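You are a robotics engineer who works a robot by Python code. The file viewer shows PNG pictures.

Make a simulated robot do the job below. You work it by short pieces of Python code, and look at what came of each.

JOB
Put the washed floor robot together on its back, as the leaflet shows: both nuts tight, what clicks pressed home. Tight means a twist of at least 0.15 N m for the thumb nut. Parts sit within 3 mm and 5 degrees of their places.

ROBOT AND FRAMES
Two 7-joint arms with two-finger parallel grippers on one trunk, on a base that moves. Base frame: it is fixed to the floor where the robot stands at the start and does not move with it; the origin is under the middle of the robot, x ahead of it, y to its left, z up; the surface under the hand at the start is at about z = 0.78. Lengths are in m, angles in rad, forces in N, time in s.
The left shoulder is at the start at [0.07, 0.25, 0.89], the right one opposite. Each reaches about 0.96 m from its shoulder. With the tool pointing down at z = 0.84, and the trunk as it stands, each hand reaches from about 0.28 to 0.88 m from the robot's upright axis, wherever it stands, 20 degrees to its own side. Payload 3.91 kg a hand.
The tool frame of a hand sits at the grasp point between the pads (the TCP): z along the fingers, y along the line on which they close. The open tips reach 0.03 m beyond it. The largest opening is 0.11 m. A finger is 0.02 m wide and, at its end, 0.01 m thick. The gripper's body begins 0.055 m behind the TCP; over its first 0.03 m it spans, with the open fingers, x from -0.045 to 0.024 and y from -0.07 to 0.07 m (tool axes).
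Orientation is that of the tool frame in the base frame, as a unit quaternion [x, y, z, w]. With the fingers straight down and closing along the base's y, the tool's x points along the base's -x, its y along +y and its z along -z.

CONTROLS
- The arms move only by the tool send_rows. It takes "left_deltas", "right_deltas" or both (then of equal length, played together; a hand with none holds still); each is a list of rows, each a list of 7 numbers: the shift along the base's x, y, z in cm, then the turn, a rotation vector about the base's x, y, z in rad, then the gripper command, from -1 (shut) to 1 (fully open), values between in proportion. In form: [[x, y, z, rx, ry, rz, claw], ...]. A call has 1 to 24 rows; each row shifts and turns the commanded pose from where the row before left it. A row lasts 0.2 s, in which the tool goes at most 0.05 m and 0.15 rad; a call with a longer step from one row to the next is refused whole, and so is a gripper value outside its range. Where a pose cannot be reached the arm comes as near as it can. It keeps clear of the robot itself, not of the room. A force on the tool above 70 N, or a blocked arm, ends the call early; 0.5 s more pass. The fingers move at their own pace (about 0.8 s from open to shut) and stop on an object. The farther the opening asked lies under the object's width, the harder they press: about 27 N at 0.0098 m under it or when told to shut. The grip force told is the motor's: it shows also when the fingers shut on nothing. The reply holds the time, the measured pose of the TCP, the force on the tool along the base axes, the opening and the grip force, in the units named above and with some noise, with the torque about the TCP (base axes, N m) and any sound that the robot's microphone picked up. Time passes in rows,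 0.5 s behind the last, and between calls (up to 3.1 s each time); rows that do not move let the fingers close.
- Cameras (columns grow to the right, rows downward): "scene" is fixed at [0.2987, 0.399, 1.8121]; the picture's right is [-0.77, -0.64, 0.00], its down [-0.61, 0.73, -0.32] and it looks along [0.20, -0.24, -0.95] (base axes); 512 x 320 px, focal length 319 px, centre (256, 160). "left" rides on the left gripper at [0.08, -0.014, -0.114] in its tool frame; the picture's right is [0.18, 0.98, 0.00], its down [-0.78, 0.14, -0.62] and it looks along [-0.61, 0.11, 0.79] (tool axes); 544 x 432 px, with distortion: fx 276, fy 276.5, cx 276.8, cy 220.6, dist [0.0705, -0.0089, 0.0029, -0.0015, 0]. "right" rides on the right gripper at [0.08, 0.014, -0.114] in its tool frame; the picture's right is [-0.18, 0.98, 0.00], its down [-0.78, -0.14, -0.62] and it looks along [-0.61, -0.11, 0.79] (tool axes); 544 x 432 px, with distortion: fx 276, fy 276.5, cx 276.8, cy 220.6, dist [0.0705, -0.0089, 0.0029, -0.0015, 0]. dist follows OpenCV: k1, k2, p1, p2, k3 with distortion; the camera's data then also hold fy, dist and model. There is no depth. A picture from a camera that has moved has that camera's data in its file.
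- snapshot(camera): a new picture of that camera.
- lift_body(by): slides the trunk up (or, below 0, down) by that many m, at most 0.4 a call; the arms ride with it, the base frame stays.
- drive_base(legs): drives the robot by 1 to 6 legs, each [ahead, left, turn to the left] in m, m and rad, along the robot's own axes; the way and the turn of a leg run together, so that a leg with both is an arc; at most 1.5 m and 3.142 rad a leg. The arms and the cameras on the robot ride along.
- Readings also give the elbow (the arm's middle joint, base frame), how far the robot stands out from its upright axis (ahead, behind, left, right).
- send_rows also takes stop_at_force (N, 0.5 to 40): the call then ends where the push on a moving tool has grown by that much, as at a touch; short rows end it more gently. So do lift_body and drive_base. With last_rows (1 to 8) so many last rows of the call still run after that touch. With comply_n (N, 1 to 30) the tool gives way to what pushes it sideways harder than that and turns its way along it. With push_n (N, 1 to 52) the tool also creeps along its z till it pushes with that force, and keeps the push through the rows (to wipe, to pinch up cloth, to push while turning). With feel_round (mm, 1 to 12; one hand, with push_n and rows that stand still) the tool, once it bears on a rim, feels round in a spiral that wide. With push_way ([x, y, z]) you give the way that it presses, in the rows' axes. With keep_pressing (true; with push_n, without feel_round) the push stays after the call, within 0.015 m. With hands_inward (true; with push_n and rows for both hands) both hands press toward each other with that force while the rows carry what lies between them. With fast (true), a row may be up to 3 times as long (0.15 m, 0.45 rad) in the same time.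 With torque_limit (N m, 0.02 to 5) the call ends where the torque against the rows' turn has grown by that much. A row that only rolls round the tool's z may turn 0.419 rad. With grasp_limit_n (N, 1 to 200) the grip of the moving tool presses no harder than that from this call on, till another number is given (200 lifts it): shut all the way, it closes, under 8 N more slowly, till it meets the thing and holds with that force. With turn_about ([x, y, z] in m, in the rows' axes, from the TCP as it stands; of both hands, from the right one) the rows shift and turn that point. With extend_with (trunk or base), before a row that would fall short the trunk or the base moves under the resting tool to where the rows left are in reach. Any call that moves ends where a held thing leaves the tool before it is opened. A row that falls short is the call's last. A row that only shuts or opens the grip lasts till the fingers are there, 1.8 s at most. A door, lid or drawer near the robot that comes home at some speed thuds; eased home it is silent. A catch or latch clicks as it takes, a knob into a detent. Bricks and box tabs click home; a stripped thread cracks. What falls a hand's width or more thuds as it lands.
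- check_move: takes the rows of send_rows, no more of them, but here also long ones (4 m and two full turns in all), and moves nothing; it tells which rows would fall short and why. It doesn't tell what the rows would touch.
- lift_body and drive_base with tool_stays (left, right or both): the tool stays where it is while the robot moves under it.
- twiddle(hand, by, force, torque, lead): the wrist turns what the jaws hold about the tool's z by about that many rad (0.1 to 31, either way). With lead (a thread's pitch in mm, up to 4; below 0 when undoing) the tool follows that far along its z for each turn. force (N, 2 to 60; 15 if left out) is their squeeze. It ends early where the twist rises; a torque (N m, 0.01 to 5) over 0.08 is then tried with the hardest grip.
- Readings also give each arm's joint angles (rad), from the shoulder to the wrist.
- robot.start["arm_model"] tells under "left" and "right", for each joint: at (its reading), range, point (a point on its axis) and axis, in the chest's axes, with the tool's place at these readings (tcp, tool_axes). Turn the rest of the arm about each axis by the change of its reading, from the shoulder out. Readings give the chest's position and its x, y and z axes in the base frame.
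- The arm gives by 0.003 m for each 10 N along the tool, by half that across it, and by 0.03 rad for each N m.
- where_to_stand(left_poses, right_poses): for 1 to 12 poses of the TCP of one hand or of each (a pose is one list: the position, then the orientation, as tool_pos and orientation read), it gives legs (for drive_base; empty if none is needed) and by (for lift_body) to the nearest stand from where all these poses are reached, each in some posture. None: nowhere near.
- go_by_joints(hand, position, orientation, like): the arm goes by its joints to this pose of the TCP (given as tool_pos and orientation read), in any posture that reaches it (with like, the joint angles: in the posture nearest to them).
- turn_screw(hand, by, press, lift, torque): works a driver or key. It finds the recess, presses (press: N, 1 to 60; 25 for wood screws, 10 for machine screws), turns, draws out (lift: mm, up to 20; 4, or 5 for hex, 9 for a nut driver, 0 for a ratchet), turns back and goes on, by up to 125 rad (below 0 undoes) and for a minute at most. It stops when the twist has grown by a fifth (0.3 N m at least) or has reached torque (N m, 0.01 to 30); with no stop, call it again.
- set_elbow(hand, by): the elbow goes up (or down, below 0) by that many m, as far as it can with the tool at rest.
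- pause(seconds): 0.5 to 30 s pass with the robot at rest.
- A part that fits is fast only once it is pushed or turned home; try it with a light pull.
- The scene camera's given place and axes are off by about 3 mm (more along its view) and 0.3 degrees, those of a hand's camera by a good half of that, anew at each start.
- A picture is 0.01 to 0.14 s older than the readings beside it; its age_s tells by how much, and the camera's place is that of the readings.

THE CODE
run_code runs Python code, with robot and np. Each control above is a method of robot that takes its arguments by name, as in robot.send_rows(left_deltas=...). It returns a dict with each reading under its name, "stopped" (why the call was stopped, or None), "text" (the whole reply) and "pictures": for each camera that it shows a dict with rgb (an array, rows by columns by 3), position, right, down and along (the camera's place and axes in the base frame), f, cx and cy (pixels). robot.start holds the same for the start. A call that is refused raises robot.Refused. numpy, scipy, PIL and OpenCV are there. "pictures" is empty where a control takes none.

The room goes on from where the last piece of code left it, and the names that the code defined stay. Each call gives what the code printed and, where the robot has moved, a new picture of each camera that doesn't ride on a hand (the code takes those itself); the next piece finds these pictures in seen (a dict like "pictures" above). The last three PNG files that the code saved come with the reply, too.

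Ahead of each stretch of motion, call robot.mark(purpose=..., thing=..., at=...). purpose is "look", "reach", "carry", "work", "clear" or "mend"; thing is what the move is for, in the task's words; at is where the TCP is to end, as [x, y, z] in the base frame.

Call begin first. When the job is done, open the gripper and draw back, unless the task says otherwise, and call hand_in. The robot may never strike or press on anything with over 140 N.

Request:
begin()

```text
The code runs in /workdir/runs/start0.
t: 0.0
left_tool_pos: [0.3674, 0.4451, 1.1342]
left_orientation: [0.0, 1.0, -0.001, 0.0]
left_wrist_force: [0.2, 0.9, 0.3]
left_torque: [0.02, -0.01, -0.01]
left_gripper_width: 0.11
left_finger_force: 0.0
left_joint angles: [0.129, 2.276, 0.466, 1.616, 2.391, -2.009, 0.367]
left_elbow: [0.055, 0.5477, 1.1576]
right_tool_pos: [0.4179, 0.07, 1.134]
right_orientation: [0.0, 1.0, 0.001, 0.0]
right_wrist_force: [0.7, 0.3, 0.3]
right_torque: [-0.02, -0.03, -0.01]
right_gripper_width: 0.1098
right_finger_force: 0.0
right_joint angles: [2.286, 0.07, -1.29, 1.286, 2.232, -2.009, 1.477]
right_elbow: [0.3685, -0.2583, 1.1563]
trunk travel left (down, up): [-0.325, 0.615]
robot x, y, heading: [0.0045, 0.0005, 0.001]
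stands out: [0.466, 0.29, 0.635, 0.334]
chest position: [0.0029, 0.0008, 0.8904]
chest axes: [[1.0, 0.0, -0.0026], [0.0, 1.0, -0.0017], [0.0026, 0.0017, 1.0]]
at 0 s; pictures: scene
```

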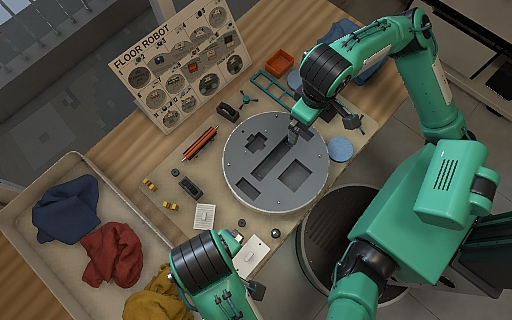

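```python
from PIL import Image
import cv2
print(robot.start.keys())
print(robot.start['arm_model'])
P={}
for c in ['scene','left','right']:
    r=robot.snapshot(camera=c)
    p=r['pictures'][c]; P[c]=p
    print(c,{k:v for k,v in p.items() if k!='rgb'})
    im=Image.fromarray(p['rgb']); s=3 if c=='scene' else 2
    im.resize((im.width*s,im.height*s),Image.LANCZOS).save(f'{c}0.png')
```

```text
dict_keys(['stopped', 'text', 't', 'left_tool_pos', 'left_orientation', 'left_wrist_force', 'left_torque', 'left_gripper_width', 'left_finger_force', 'left_joint angles', 'left_elbow', 'right_tool_pos', 'right_orientation', 'right_wrist_force', 'right_torque', 'right_gripper_width', 'right_finger_force', 'right_joint angles', 'right_elbow', 'trunk travel left (down, up)', 'robot x, y, heading', 'stands out', 'chest position', 'chest axes', 'pictures', 'arm_model'])
{'left': {'at': [0.12968, 2.27521, 0.46653, 1.61548, 2.39058, -2.00957, 0.36687], 'range': [[-1.15192, 2.96706], [-0.40143, 2.56563], [-2.56563, 2.56563], [0.03491, 2.51327], [-2.86234, 2.86234], [-2.00713, 2.00713], [-3.00197, 3.00197]], 'point': [[0.0677, 0.1729, 0.0008], [0.0677, 0.2485, 0.0009], [0.0574, 0.3398, 0.0781], [0.0503, 0.547, 0.2673], [0.1492, 0.5234, 0.3313], [0.3613, 0.4414, 0.4389], [0.3615, 0.4415, 0.3839]], 'axis': [[0.0, -1.0, -0.0017], [0.9913, -0.0002, 0.1319], [0.0854, -0.7609, -0.6432], [0.5356, 0.5794, -0.6144], [-0.8431, 0.3257, -0.4278], [-0.3589, -0.9334, -0.0033], [-0.0043, -0.0019, 1.0]], 'slides': [False, False, False, False, False, False, False], 'tcp': [0.3621, 0.4418, 0.2489], 'tool_axes': [[-1.0, 0.0003, -0.0043], [0.0003, 1.0, 0.0019], [0.0043, 0.0019, -1.0]]}, 'right': {'at': [2.28656, 0.06981, -1.29032, 1.28701, 2.2321, -2.0094, 1.47585], 'range': [[-1.15192, 2.96706], [-0.40143,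 2.56563], [-2.56563, 2.56563], [0.03491, 2.51327], [-2.86234, 2.86234], [-2.00713, 2.00713], [-3.00197, 3.00197]], 'point': [[0.0677, -0.1759, 0.0002], [0.0677, -0.2515, 0.0001], [0.1578, -0.26, 0.0789], [0.3654, -0.2607, 0.2677], [0.3905, -0.1609, 0.3296], [0.4116, 0.0655, 0.4372], [0.4119, 0.0657, 0.3822]], 'axis': [[0.0, -1.0, -0.0017], [0.6582, 0.0013, -0.7529], [0.751, -0.0709, 0.6564], [-0.647, -0.2774, 0.7103], [0.0838, 0.9, 0.4279], [0.9955, -0.0951, 0.0049], [0.0053, 0.003, -1.0]], 'slides': [False, False, False, False, False, False, False], 'tcp': [0.4126, 0.0661, 0.2472], 'tool_axes': [[-1.0, 0.0003, -0.0053], [0.0002, 1.0, 0.003], [0.0053, 0.003, -1.0]]}}
scene {'position': array([0.2987, 0.399 , 1.8121]), 'right': array([-0.7678, -0.6407,  0.    ]), 'down': array([-0.6075,  0.7281, -0.3175]), 'along': array([ 0.2034, -0.2438, -0.9483]), 'f': 318.9, 'cx': 256.0, 'cy': 160.0, 'age_s': 0.016}
left {'position': array([0.2886, 0.4298, 1.2484]), 'right': array([-1.776e-01,  9.840e-01, -8.000e-04]), 'down': array([0.7761, 0.1406, 0.6148]), 'along': array([ 0.6052,  0.1086, -0.7887]), 'f': 276.0, 'cx': 276.8, 'cy': 220.6, 'fy': 276.5, 'dist': array([ 0.0705, -0.0089,  0.0029, -0.0015,  0.    ]), 'model': 'radial', 'age_s': 0.026}
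right {'position': array([0.3389, 0.0836, 1.2481]), 'right': array([ 0.1781,  0.984 , -0.0011]), 'down': array([ 0.7762, -0.1398,  0.6148]), 'along': array([ 0.6048, -0.1103, -0.7887]), 'f': 276.0, 'cx': 276.8, 'cy': 220.6, 'fy': 276.5, 'dist': array([ 0.0705, -0.0089,  0.0029, -0.0015,  0.    ]), 'model': 'radial', 'age_s': 0.029}
at 0 s; pictures: scene0.png, left0.png, right0.png
```

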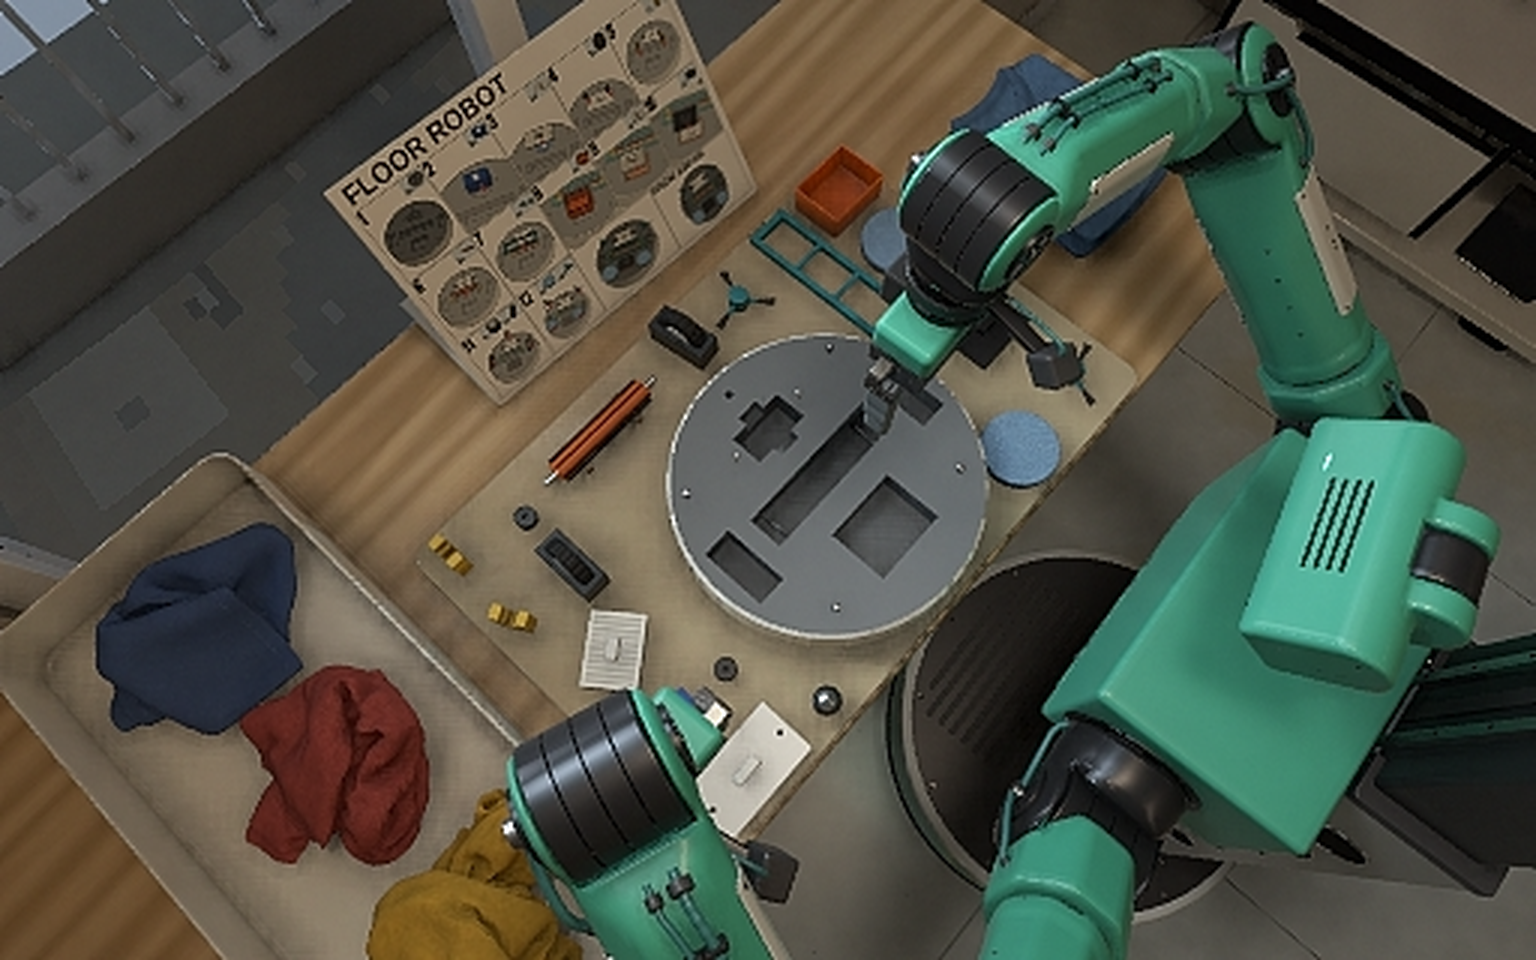

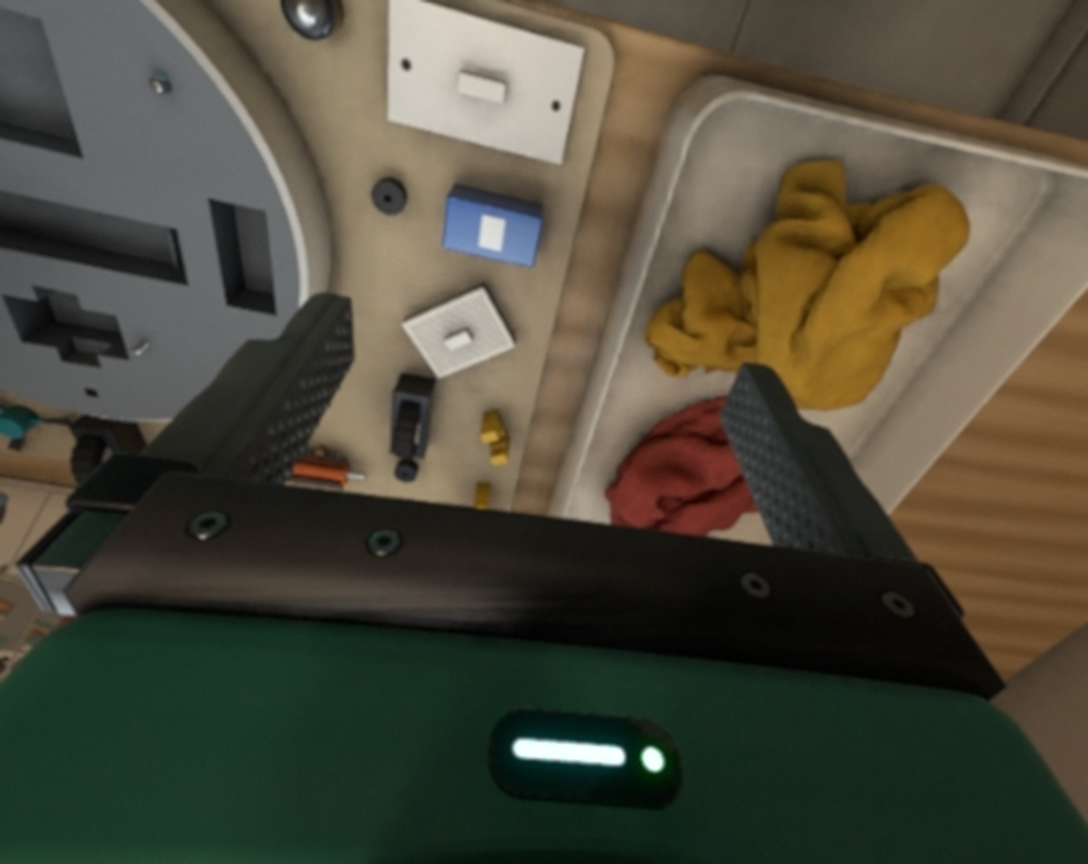

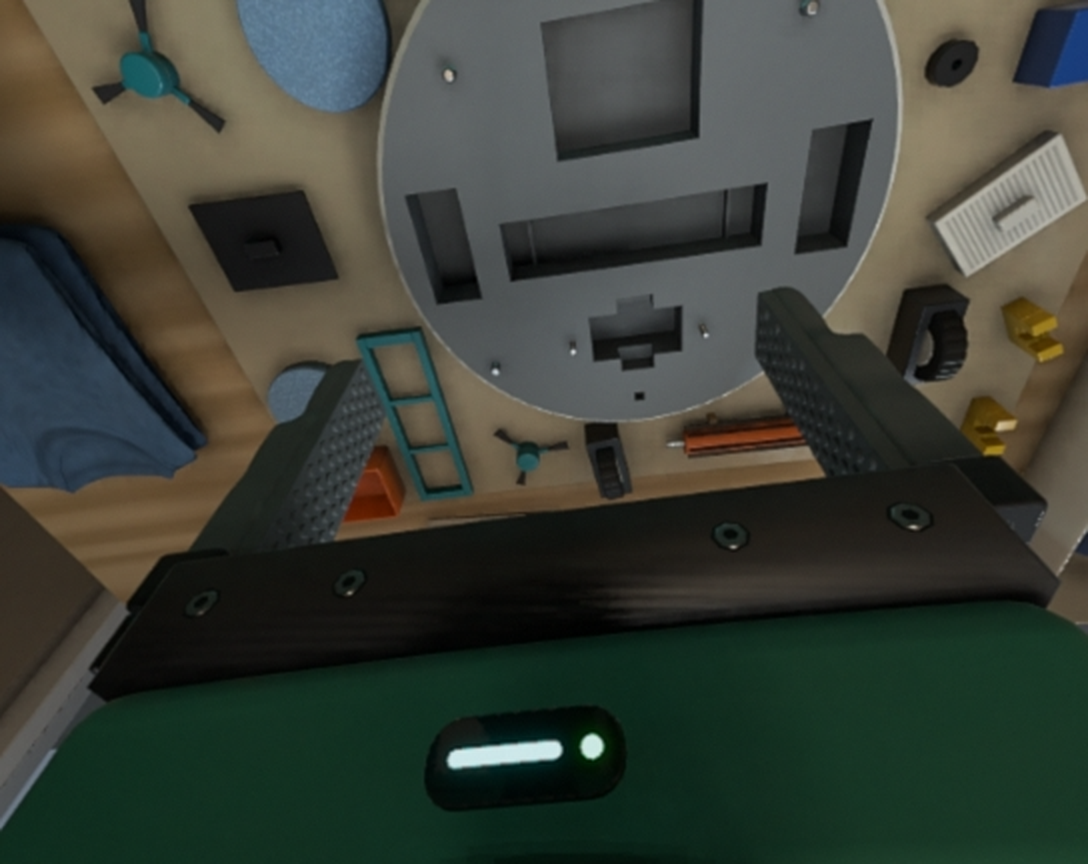

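```python
def snap(c,n=1):
    ps=[robot.snapshot(camera=c)['pictures'][c] for i in range(n)]
    p=dict(ps[-1]); p['rgb']=np.mean([q['rgb'].astype(float) for q in ps],0).clip(0,255).astype(np.uint8)
    return p
def crop(p,x0,y0,x1,y1,s,name,gain=1.0,rot=0):
    im=Image.fromarray(((p['rgb']/255.)**(1/gain)*255).astype(np.uint8)).crop((x0,y0,x1,y1))
    im=im.resize((int(im.width*s),int(im.height*s)),Image.BICUBIC)
    if rot: im=im.rotate(rot,expand=True)
    im.save(name)
S0=snap('scene',6)
src=np.float32([[108,64],[222,-9],[252.5,63],[167,135]])
dst=np.float32([[0,0],[1400,0],[1400,1000],[0,1000]])
H=cv2.getPerspectiveTransform(src,dst)
w=cv2.warpPerspective(S0['rgb'],H,(1400,1000),flags=cv2.INTER_CUBIC)
Image.fromarray(((w/255.)**(1/1.3)*255).astype(np.uint8)).save('leaf.png')
crop(S0,130,40,390,290,5,'parts.png',1.3)
```

```text
at 0 s; pictures: leaf.png, parts.png
```

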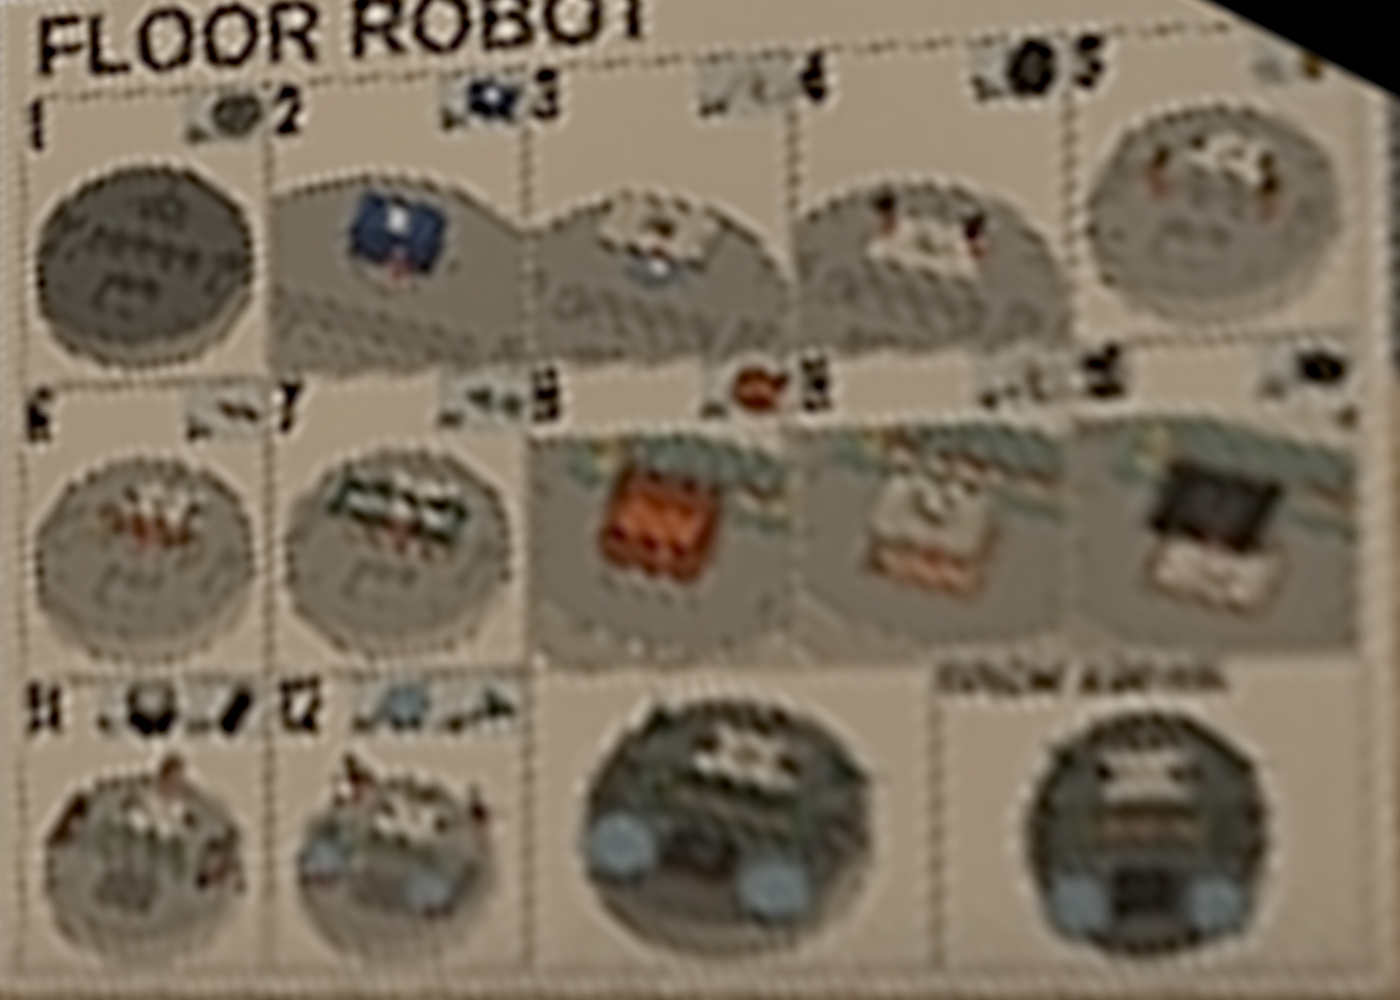

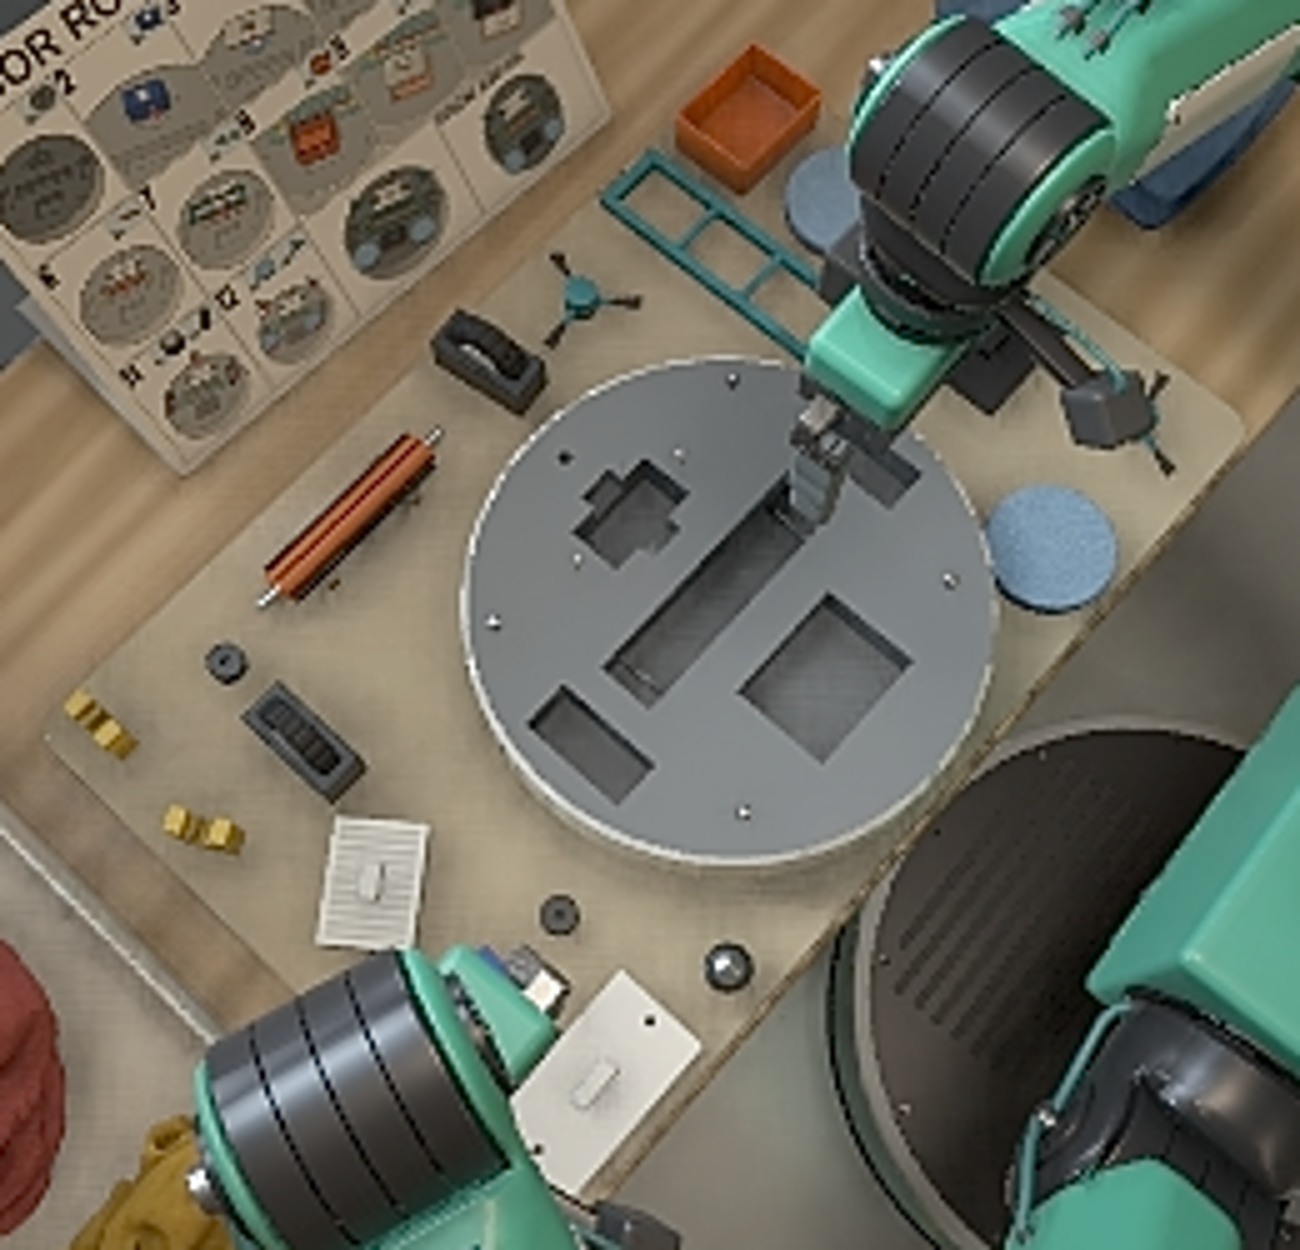

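```python
from scipy.spatial.transform import Rotation as Rot
from PIL import ImageDraw
np.set_printoptions(precision=4,suppress=True,linewidth=150)
def Kof(p): return np.array([[p['f'],0,p['cx']],[0,p.get('fy',p['f']),p['cy']],[0,0,1.]])
def Dof(p): return np.array(p.get('dist',np.zeros(5)),float)
def Rof(p):
    R=np.array([p['right'],p['down'],p['along']],float).T
    U,_,V=np.linalg.svd(R); return U@V
def ray(p,u,v):
    x=cv2.undistortPoints(np.array([[[u,v]]],float),Kof(p),Dof(p))[0,0]
    d=Rof(p)@np.array([x[0],x[1],1.]); return d/np.linalg.norm(d)
def hit(p,u,v,z):
    d=ray(p,u,v); o=np.array(p['position']); return o+d*(z-o[2])/d[2]
def proj(p,X):
    X=np.atleast_2d(np.array(X,float)); Xc=(X-np.array(p['position']))@Rof(p)
    uv,_=cv2.projectPoints(Xc,np.zeros(3),np.zeros(3),Kof(p),Dof(p)); return uv[:,0]
def tri(obs):
    A=np.zeros((3,3));b=np.zeros(3)
    for p,u,v in obs:
        d=ray(p,u,v);M=np.eye(3)-np.outer(d,d);A+=M;b+=M@np.array(p['position'])
    X=np.linalg.solve(A,b)
    return X,[np.round(proj(p,X)[0]-[u,v],1) for p,u,v in obs]
L0=snap('left',6);R0=snap('right',6)
def rect(p,z,x0,x1,y0,y1,res=0.0005,name=None,gain=1.3,grid=0.01,marks=None):
    # top view: up = +x, left = +y
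    xs=np.arange(x1,x0,-res); ys=np.arange(y1,y0,-res)
    Y,X=np.meshgrid(ys,xs)
    Pw=np.stack([X.ravel(),Y.ravel(),np.full(X.size,z)],1)
    Xc=(Pw-np.array(p['position']))@Rof(p)
    a=Xc[:,0]/Xc[:,2];b=Xc[:,1]/Xc[:,2];k=Dof(p);r2=a*a+b*b
    rad=1+k[0]*r2+k[1]*r2*r2+k[4]*r2**3
    a2=a*rad+2*k[2]*a*b+k[3]*(r2+2*a*a); b2=b*rad+k[2]*(r2+2*b*b)+2*k[3]*a*b
    K=Kof(p); u=(K[0,0]*a2+K[0,2]-OFF).reshape(X.shape); v=(K[1,1]*b2+K[1,2]-OFF).reshape(X.shape)
    bad=((Xc[:,2]<0.01)|(r2>4)).reshape(X.shape); u[bad]=-10
    w=cv2.remap(p['rgb'],u.astype(np.float32),v.astype(np.float32),cv2.INTER_CUBIC)
    w=((w/255.)**(1/gain)*255).astype(np.uint8)
    if name:
        im=Image.fromarray(w);d=ImageDraw.Draw(im,'RGBA')
        if grid:
            for x in np.arange(np.ceil(x0/grid),x1/grid)*grid:
                r=(x1-x)/res; d.line([(0,r),(im.width,r)],fill=(255,255,0,50)); d.text((2,r),f'{x:.3f}',fill=(255,255,0,255))
            for y in np.arange(np.ceil(y0/grid),y1/grid)*grid:
                c=(y1-y)/res; d.line([(c,0),(c,im.height)],fill=(255,255,0,50)); d.text((c+1,2),f'{y:.3f}',fill=(255,255,0,255))
        for m in marks or []:
            pts=[((y1-q[1])/res,(x1-q[0])/res) for q in m]
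            if len(pts)==1: c,r=pts[0]; d.line([(c-6,r),(c+6,r)],fill=(255,0,0,255)); d.line([(c,r-6),(c,r+6)],fill=(255,0,0,255))
            else: d.line(pts+[pts[0]],fill=(255,0,0,200))
        im.save(name)
    return w
OFF=0.0
# caster square hole, studs
print(tri([(S0,243,131.6),(R0,319.7,198),(L0,45.5,196.5)]))
print(tri([(S0,278.7,202.3),(R0,405,3.5),(L0,80,41.5)]))
print('nut',tri([(S0,242,222.7),(R0,477,31),(L0,194,98.5)]))
print('filter',tri([(S0,216,204.6),(R0,464,109),(L0,201,162.5)]))
for uv in [(167,135),(252.5,63)]: print(hit(S0,*uv,0.78))
rect(S0,0.78,0.2,0.95,-0.35,0.6,0.0007,'top.png',grid=0.05)
```

```text
(array([0.6   , 0.1088, 0.8616]), [array([-1. , -0.2]), array([ 0.2, -0.5]), array([-2.1, -1.3])])
(array([0.3675, 0.2162, 0.8641]), [array([-1.3, -0.3]), array([-0.3, -1.8]), array([-2.1, -2.4])])
nut (array([0.4189, 0.3278, 0.8093]), [array([-1. , -0.5]), array([ 0.7, -0.9]), array([-0.9, -2.1])])
filter (array([0.5188, 0.3375, 0.8088]), [array([-0.9, -0.4]), array([1.2, 1. ]), array([-1., -3.])])
[0.8188 0.2626 0.78  ]
[ 0.7793 -0.1563  0.78  ]
at 0 s; pictures: top.png
```

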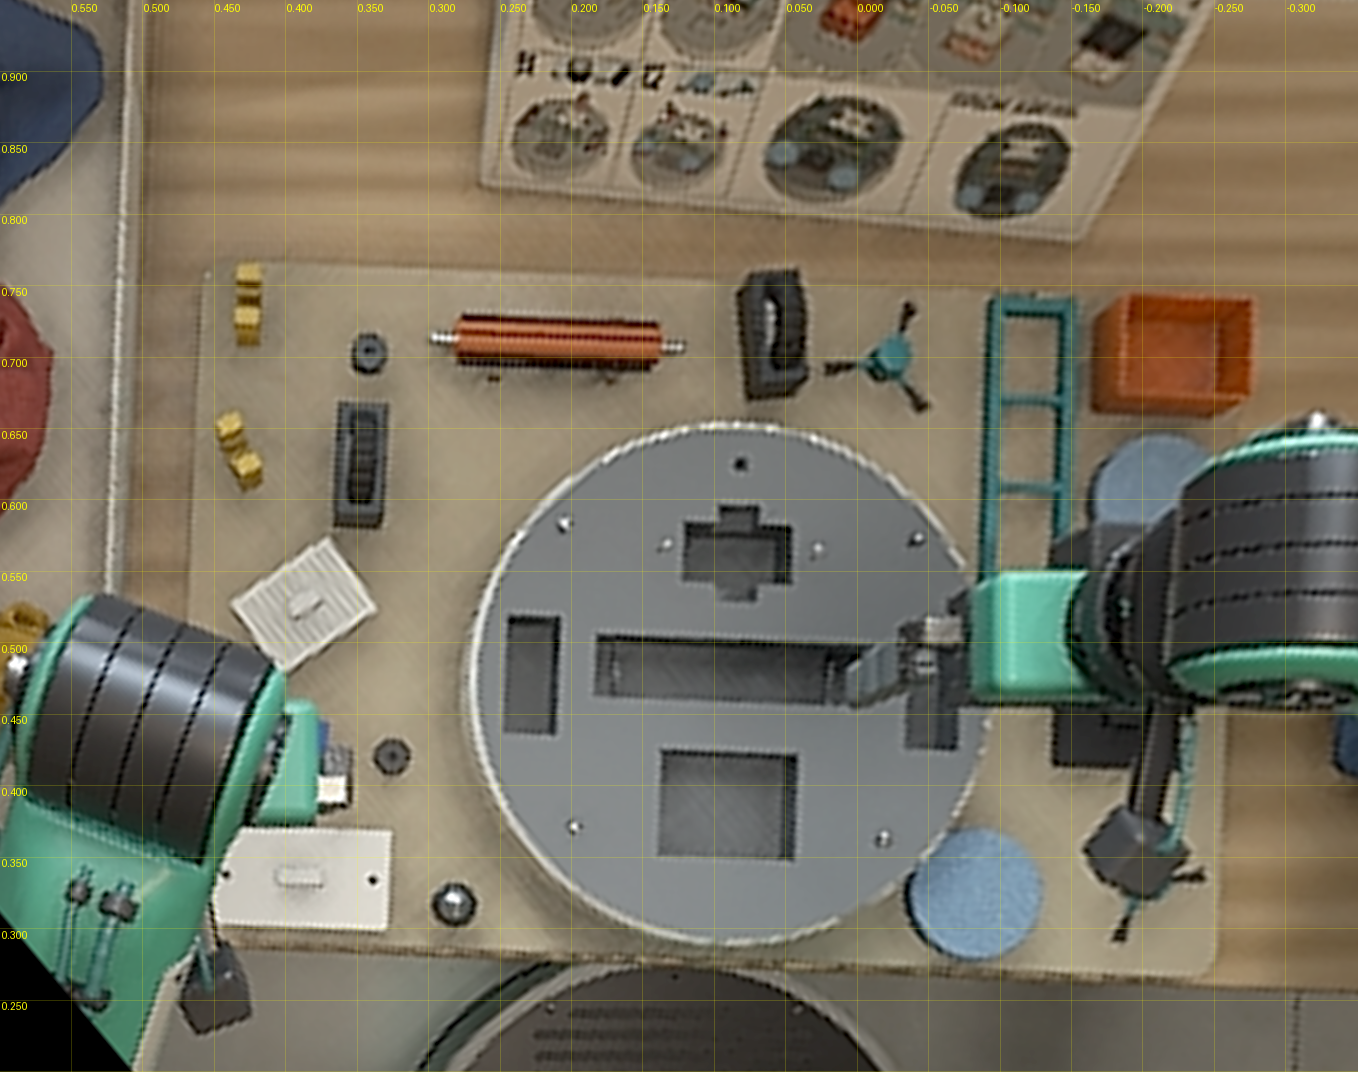

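```python
A=hit(S0,167,135,0.78);B=hit(S0,252.5,63,0.78)
e=(B-A)/np.linalg.norm(B-A);print(np.linalg.norm(B-A),e)
d=ray(S0,108,64);o=S0['position'];t=((A-o)@e)/(d@e);T=o+t*d;print(T,np.linalg.norm(T-A),np.degrees(np.arctan2(T[2]-A[2],np.hypot(*(T-A)[:2]))))
ST=robot.start
def Rdown(yaw=0,pitch=0):
    # yaw about base z, pitch>0 tips the fingers forward
    return Rot.from_euler('z',yaw)*Rot.from_euler('y',-pitch)*Rot.from_quat([0,1,0,0])
CMD={h:[np.array(ST[h+'_tool_pos']),Rot.from_quat(ST[h+'_orientation']),1.0] for h in ['left','right']}
def mkrows(start,wps,step=0.04,rstep=0.13):
    # wps: list of (pos,rot,claw)
    p,R,c=start;rows=[]
    for q,Q,c2 in wps:
        q=p if q is None else np.array(q,float);Q=R if Q is None else Q;c2=c if c2 is None else c2
        rv=(Q*R.inv()).as_rotvec();n=int(max(1,np.ceil(np.linalg.norm(q-p)/step),np.ceil(np.linalg.norm(rv)/rstep)))
        for i in range(n): rows.append([*((q-p)/n*100),*(rv/n),c+(c2-c)*(i+1)/n])
        p,R,c=q,Q,c2
    return [[float(x) for x in r] for r in rows],[p,R,c]
rows,end=mkrows(CMD['right'],[([0.73,0.05,1.04],Rdown(-0.09,0.62),1)])
print(robot.check_move(right_deltas=rows)['text'])
```

```text
0.4207012260171459 [-0.0938 -0.9956  0.    ]
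[0.9774 0.2476 1.0328] 0.2988001500713656 57.774730863844425
every row is in reach
at 0 s; pictures: scene
```

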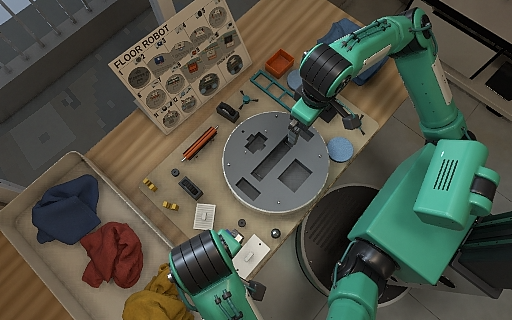

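```python
CAMT={}
for h,p in [('left',L0),('right',R0)]:
    r=robot.snapshot(camera=h);p=r['pictures'][h]
    Rt=Rot.from_quat(r[h+'_orientation']).as_matrix()
    print(h,Rt.T@(p['position']-np.array(r[h+'_tool_pos'])),(Rt.T@Rof(p)).T)
    CAMT[h]=(Rt.T@(p['position']-np.array(r[h+'_tool_pos'])),Rt.T@Rof(p))
def vcam(h,pos,R):
    p=dict(L0 if h=='left' else R0);Rt=R.as_matrix();M=Rt@CAMT[h][1]
    p.update(position=np.array(pos)+Rt@CAMT[h][0],right=M[:,0],down=M[:,1],along=M[:,2]);return p
LC=np.array([A,B,B+T-A,T])
for pos,pit,yaw in [([0.73,0.05,1.04],0.62,-0.09),([0.72,0.04,1.07],0.62,0.0),([0.75,0.03,1.08],0.5,0.1),([0.74,0.03,1.10],0.45,0.1)]:
    p=vcam('right',pos,Rdown(yaw,pit));print(pos,pit,proj(p,LC).round().tolist())
```

```text
Traceback (most recent call last):
  File "code5", line 5, in <module>
    Rt=Rot.from_quat(r[h+'_orientation']).as_matrix()
                     ~^^^^^^^^^^^^^^^^^^
KeyError: 'left_orientation'
at 0 s; pictures: none, as the robot has not moved
```

```python
print(r.keys(), r['text'])
CAMT={}
for h,p in [('left',L0),('right',R0)]:
    r=ST
    Rt=Rot.from_quat(r[h+'_orientation']).as_matrix()
    print(h,Rt.T@(p['position']-np.array(r[h+'_tool_pos'])),(Rt.T@Rof(p)).T)
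    CAMT[h]=(Rt.T@(p['position']-np.array(r[h+'_tool_pos'])),Rt.T@Rof(p))
def vcam(h,pos,R):
    p=dict(L0 if h=='left' else R0);Rt=R.as_matrix();M=Rt@CAMT[h][1]
    p.update(position=np.array(pos)+Rt@CAMT[h][0],right=M[:,0],down=M[:,1],along=M[:,2]);return p
LC=np.array([A,B,B+T-A,T])
for pos,pit,yaw in [([0.73,0.05,1.04],0.62,-0.09),([0.72,0.04,1.07],0.62,0.0),([0.75,0.03,1.08],0.5,0.1),([0.74,0.03,1.10],0.45,0.1),([0.74,0.04,1.04],0.8,0.0),([0.72,0.04,1.04],0.9,0.0)]:
    p=vcam('right',pos,Rdown(yaw,pit));print(pos,pit,proj(p,LC).round().tolist())
```

```text
dict_keys(['stopped', 'text', 'taken', 'pictures']) taken
left [ 0.0788 -0.0155 -0.1142] [[ 0.1776  0.9841 -0.0012]
 [-0.776   0.1393 -0.6151]
 [-0.6051  0.1102  0.7885]]
right [ 0.079   0.0138 -0.1141] [[-0.1781  0.984   0.003 ]
 [-0.7762 -0.1386 -0.6151]
 [-0.6048 -0.1119  0.7885]]
[0.73, 0.05, 1.04] 0.62 [[511.0, -90.0], [70.0, 20.0], [155.0, 277.0], [490.0, 237.0]]
[0.72, 0.04, 1.07] 0.62 [[484.0, -70.0], [69.0, -12.0], [145.0, 255.0], [459.0, 221.0]]
[0.75, 0.03, 1.08] 0.5 [[472.0, -34.0], [65.0, -34.0], [114.0, 259.0], [454.0, 236.0]]
[0.74, 0.03, 1.1] 0.45 [[455.0, -13.0], [89.0, -13.0], [122.0, 253.0], [447.0, 234.0]]
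[0.74, 0.04, 1.04] 0.8 [[547.0, -172.0], [-14.0, -85.0], [133.0, 248.0], [466.0, 205.0]]
[0.72, 0.04, 1.04] 0.9 [[553.0, -197.0], [-25.0, -101.0], [141.0, 232.0], [454.0, 188.0]]
at 0 s; pictures: none, as the robot has not moved
```

```python
LAST=dict(ST);PICS={}
def upd(r):
    LAST.update({k:v for k,v in r.items() if k not in('pictures',)})
def pose(h): return np.array(LAST[h+'_tool_pos']),Rot.from_quat(LAST[h+'_orientation'])
def ypr(R):
    return (R*Rot.from_quat([0,1,0,0]).inv()).as_euler('ZYX')
def rep(h,r=None):
    r=r or LAST;p,R=pose(h)
    print(h,'t',r.get('t'),'pos',p,'ypr',np.degrees(ypr(R)).round(2),'F',r[h+'_wrist_force'],'T',r[h+'_torque'],'w',r[h+'_gripper_width'],'gf',r[h+'_finger_force'],'| stopped:',r.get('stopped'))
    std=('t:','left_','right_','trunk travel','robot x','stands out','chest ')
    ex=[l for l in r['text'].split('\n') if not l.startswith(std)]
    if ex: print('   >>',' / '.join(ex))
def send(h,rows,**kw):
    r=robot.send_rows(**{h+'_deltas':rows},**kw);upd(r);rep(h,r);return r
def go(h,wps,step=0.04,rstep=0.13,hold=0,**kw):
    p,R=pose(h)
    rows,end=mkrows([p,R,CMD[h][2]],wps,step,rstep)
    rows+= [[0,0,0,0,0,0,float(end[2])]]*hold
    for i in range(0,len(rows),24):
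        r=send(h,rows[i:i+24],**kw)
        if r['stopped']: break
    CMD[h]=end
    return r
def shot(h,key,n=4,s=2,gain=1.3,flip=True):
    p=snap(h,n);PICS[key]=p
    if h!='scene': p['tool']=pose(h)
    if s:
        im=Image.fromarray(((p['rgb']/255.)**(1/gain)*255).astype(np.uint8));im=im.resize((int(im.width*s),int(im.height*s)),Image.BICUBIC);im.save(key+'.png')
    return p
PICS.update(S0=S0,L0=L0,R0=R0)
robot.mark(purpose='look',thing='leaflet',at=[0.74,0.03,1.10])
r=go('right',[([0.74,0.03,1.10],Rdown(0.1,0.47),1)])
print(r['text'])
R1=shot('right','R1',8)
def planeview(p,O,ex,ey,w,h,res,name,gain=1.3):
    X,Y=np.meshgrid(np.arange(0,w,res),np.arange(0,h,res))
    Pw=O+X.reshape(-1,1)*ex+Y.reshape(-1,1)*ey
    Xc=(Pw-np.array(p['position']))@Rof(p)
    a=Xc[:,0]/Xc[:,2];b=Xc[:,1]/Xc[:,2];k=Dof(p);r2=a*a+b*b
    rad=1+k[0]*r2+k[1]*r2*r2
    a2=a*rad+2*k[2]*a*b+k[3]*(r2+2*a*a); b2=b*rad+k[2]*(r2+2*b*b)+2*k[3]*a*b
    K=Kof(p); u=(K[0,0]*a2+K[0,2]).reshape(X.shape); v=(K[1,1]*b2+K[1,2]).reshape(X.shape)
    w=cv2.remap(p['rgb'],u.astype(np.float32),v.astype(np.float32),cv2.INTER_CUBIC)
    w=((w/255.)**(1/gain)*255).astype(np.uint8);Image.fromarray(w).save(name);return w
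ey=(A-T)/np.linalg.norm(A-T)
planeview(R1,T,e,ey,0.42,0.3,0.00028,'leaf.png');
```

```text
right t 3.3 pos [0.7411 0.0275 1.1008] ypr [  5.79 -26.73  -0.08] F [-0.4, -0.1, 0.6] T [-0.05, -0.01, 0.02] w 0.1098 gf 0.1 | stopped: None
   >> right joints allow a turn about the tool's z of: [2.443, -3.491]
t: 3.3
left_tool_pos: [0.3674, 0.4453, 1.1343]
left_orientation: [0.0, 1.0, -0.001, 0.0]
left_wrist_force: [-0.8, -0.1, 0.1]
left_torque: [0.02, 0.03, 0.01]
left_gripper_width: 0.11
left_finger_force: 0.1
left_joint angles: [0.131, 2.276, 0.466, 1.614, 2.391, -2.012, 0.367]
left_elbow: [0.055, 0.5477, 1.1576]
right_tool_pos: [0.7411, 0.0275, 1.1008]
right_orientation: [-0.049, 0.972, 0.011, 0.231]
right_wrist_force: [-0.4, -0.1, 0.6]
right_torque: [-0.05, -0.01, 0.02]
right_gripper_width: 0.1098
right_finger_force: 0.1
right_joint angles: [2.183, -0.075, -1.667, 0.611, 1.775, -1.599, 0.595]
right_elbow: [0.3975, -0.1992, 1.1154]
right joints allow a turn about the tool's z of: [2.443, -3.491]
trunk travel left (down, up): [-0.325, 0.615]
robot x, y, heading: [0.0045, 0.0005, 0.001]
stands out: [0.769, 0.29, 0.635, 0.312]
chest position: [0.0034, 0.0008, 0.89]
chest axes: [[1.0, 0.0, -0.0032], [0.0, 1.0, -0.0017], [0.0032, 0.0017, 1.0]]
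at 3 s; pictures: scene, R1.png, leaf.png
```

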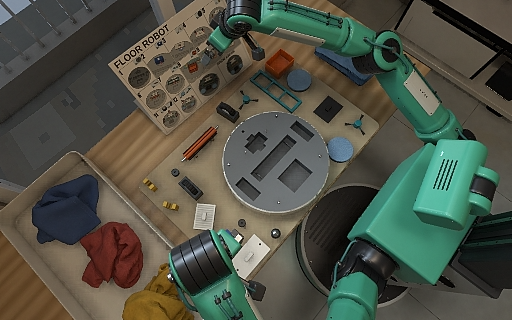

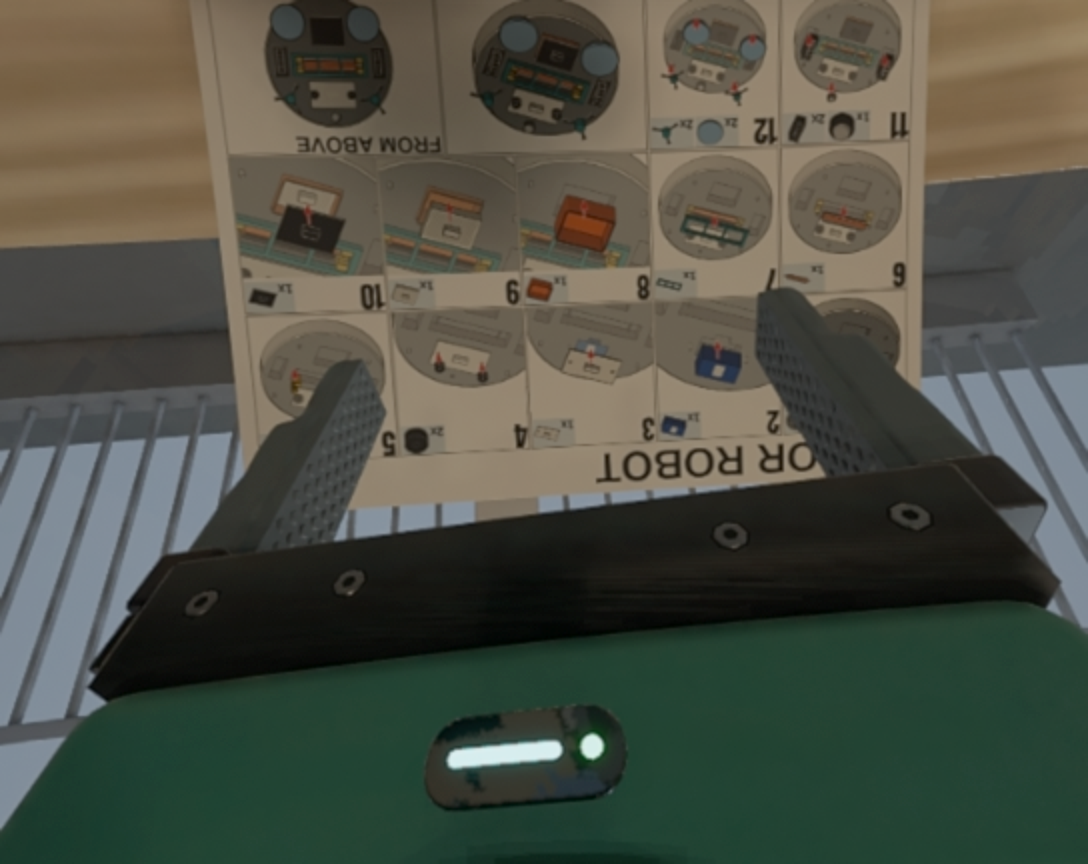

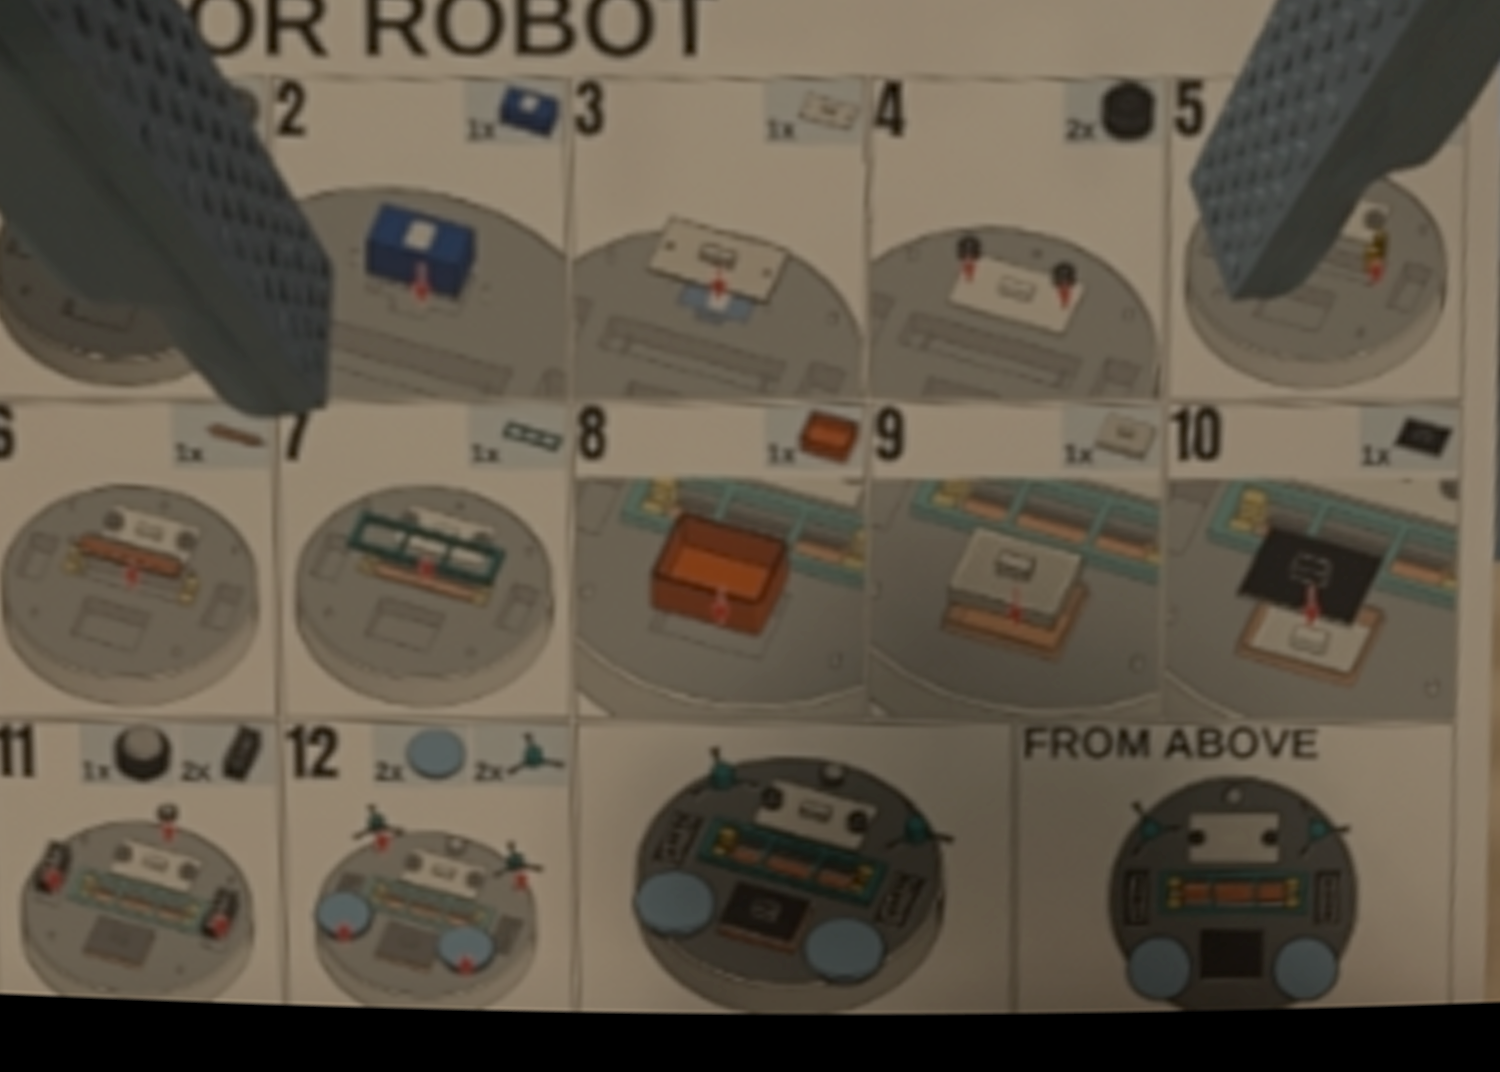

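```python
S1=shot('scene','S1',10,s=0)
w=planeview(R1,T+e*0.16+ey*0.19,e,ey,0.26,0.11,0.00017,'leaf.png',1.7)
crop(S1,190,40,385,220,7,'parts.png',1.3)
crop(R0,0,0,544,270,3,'r0.png',1.5,180)
```

```text
at 3 s; pictures: leaf.png, parts.png, r0.png
```

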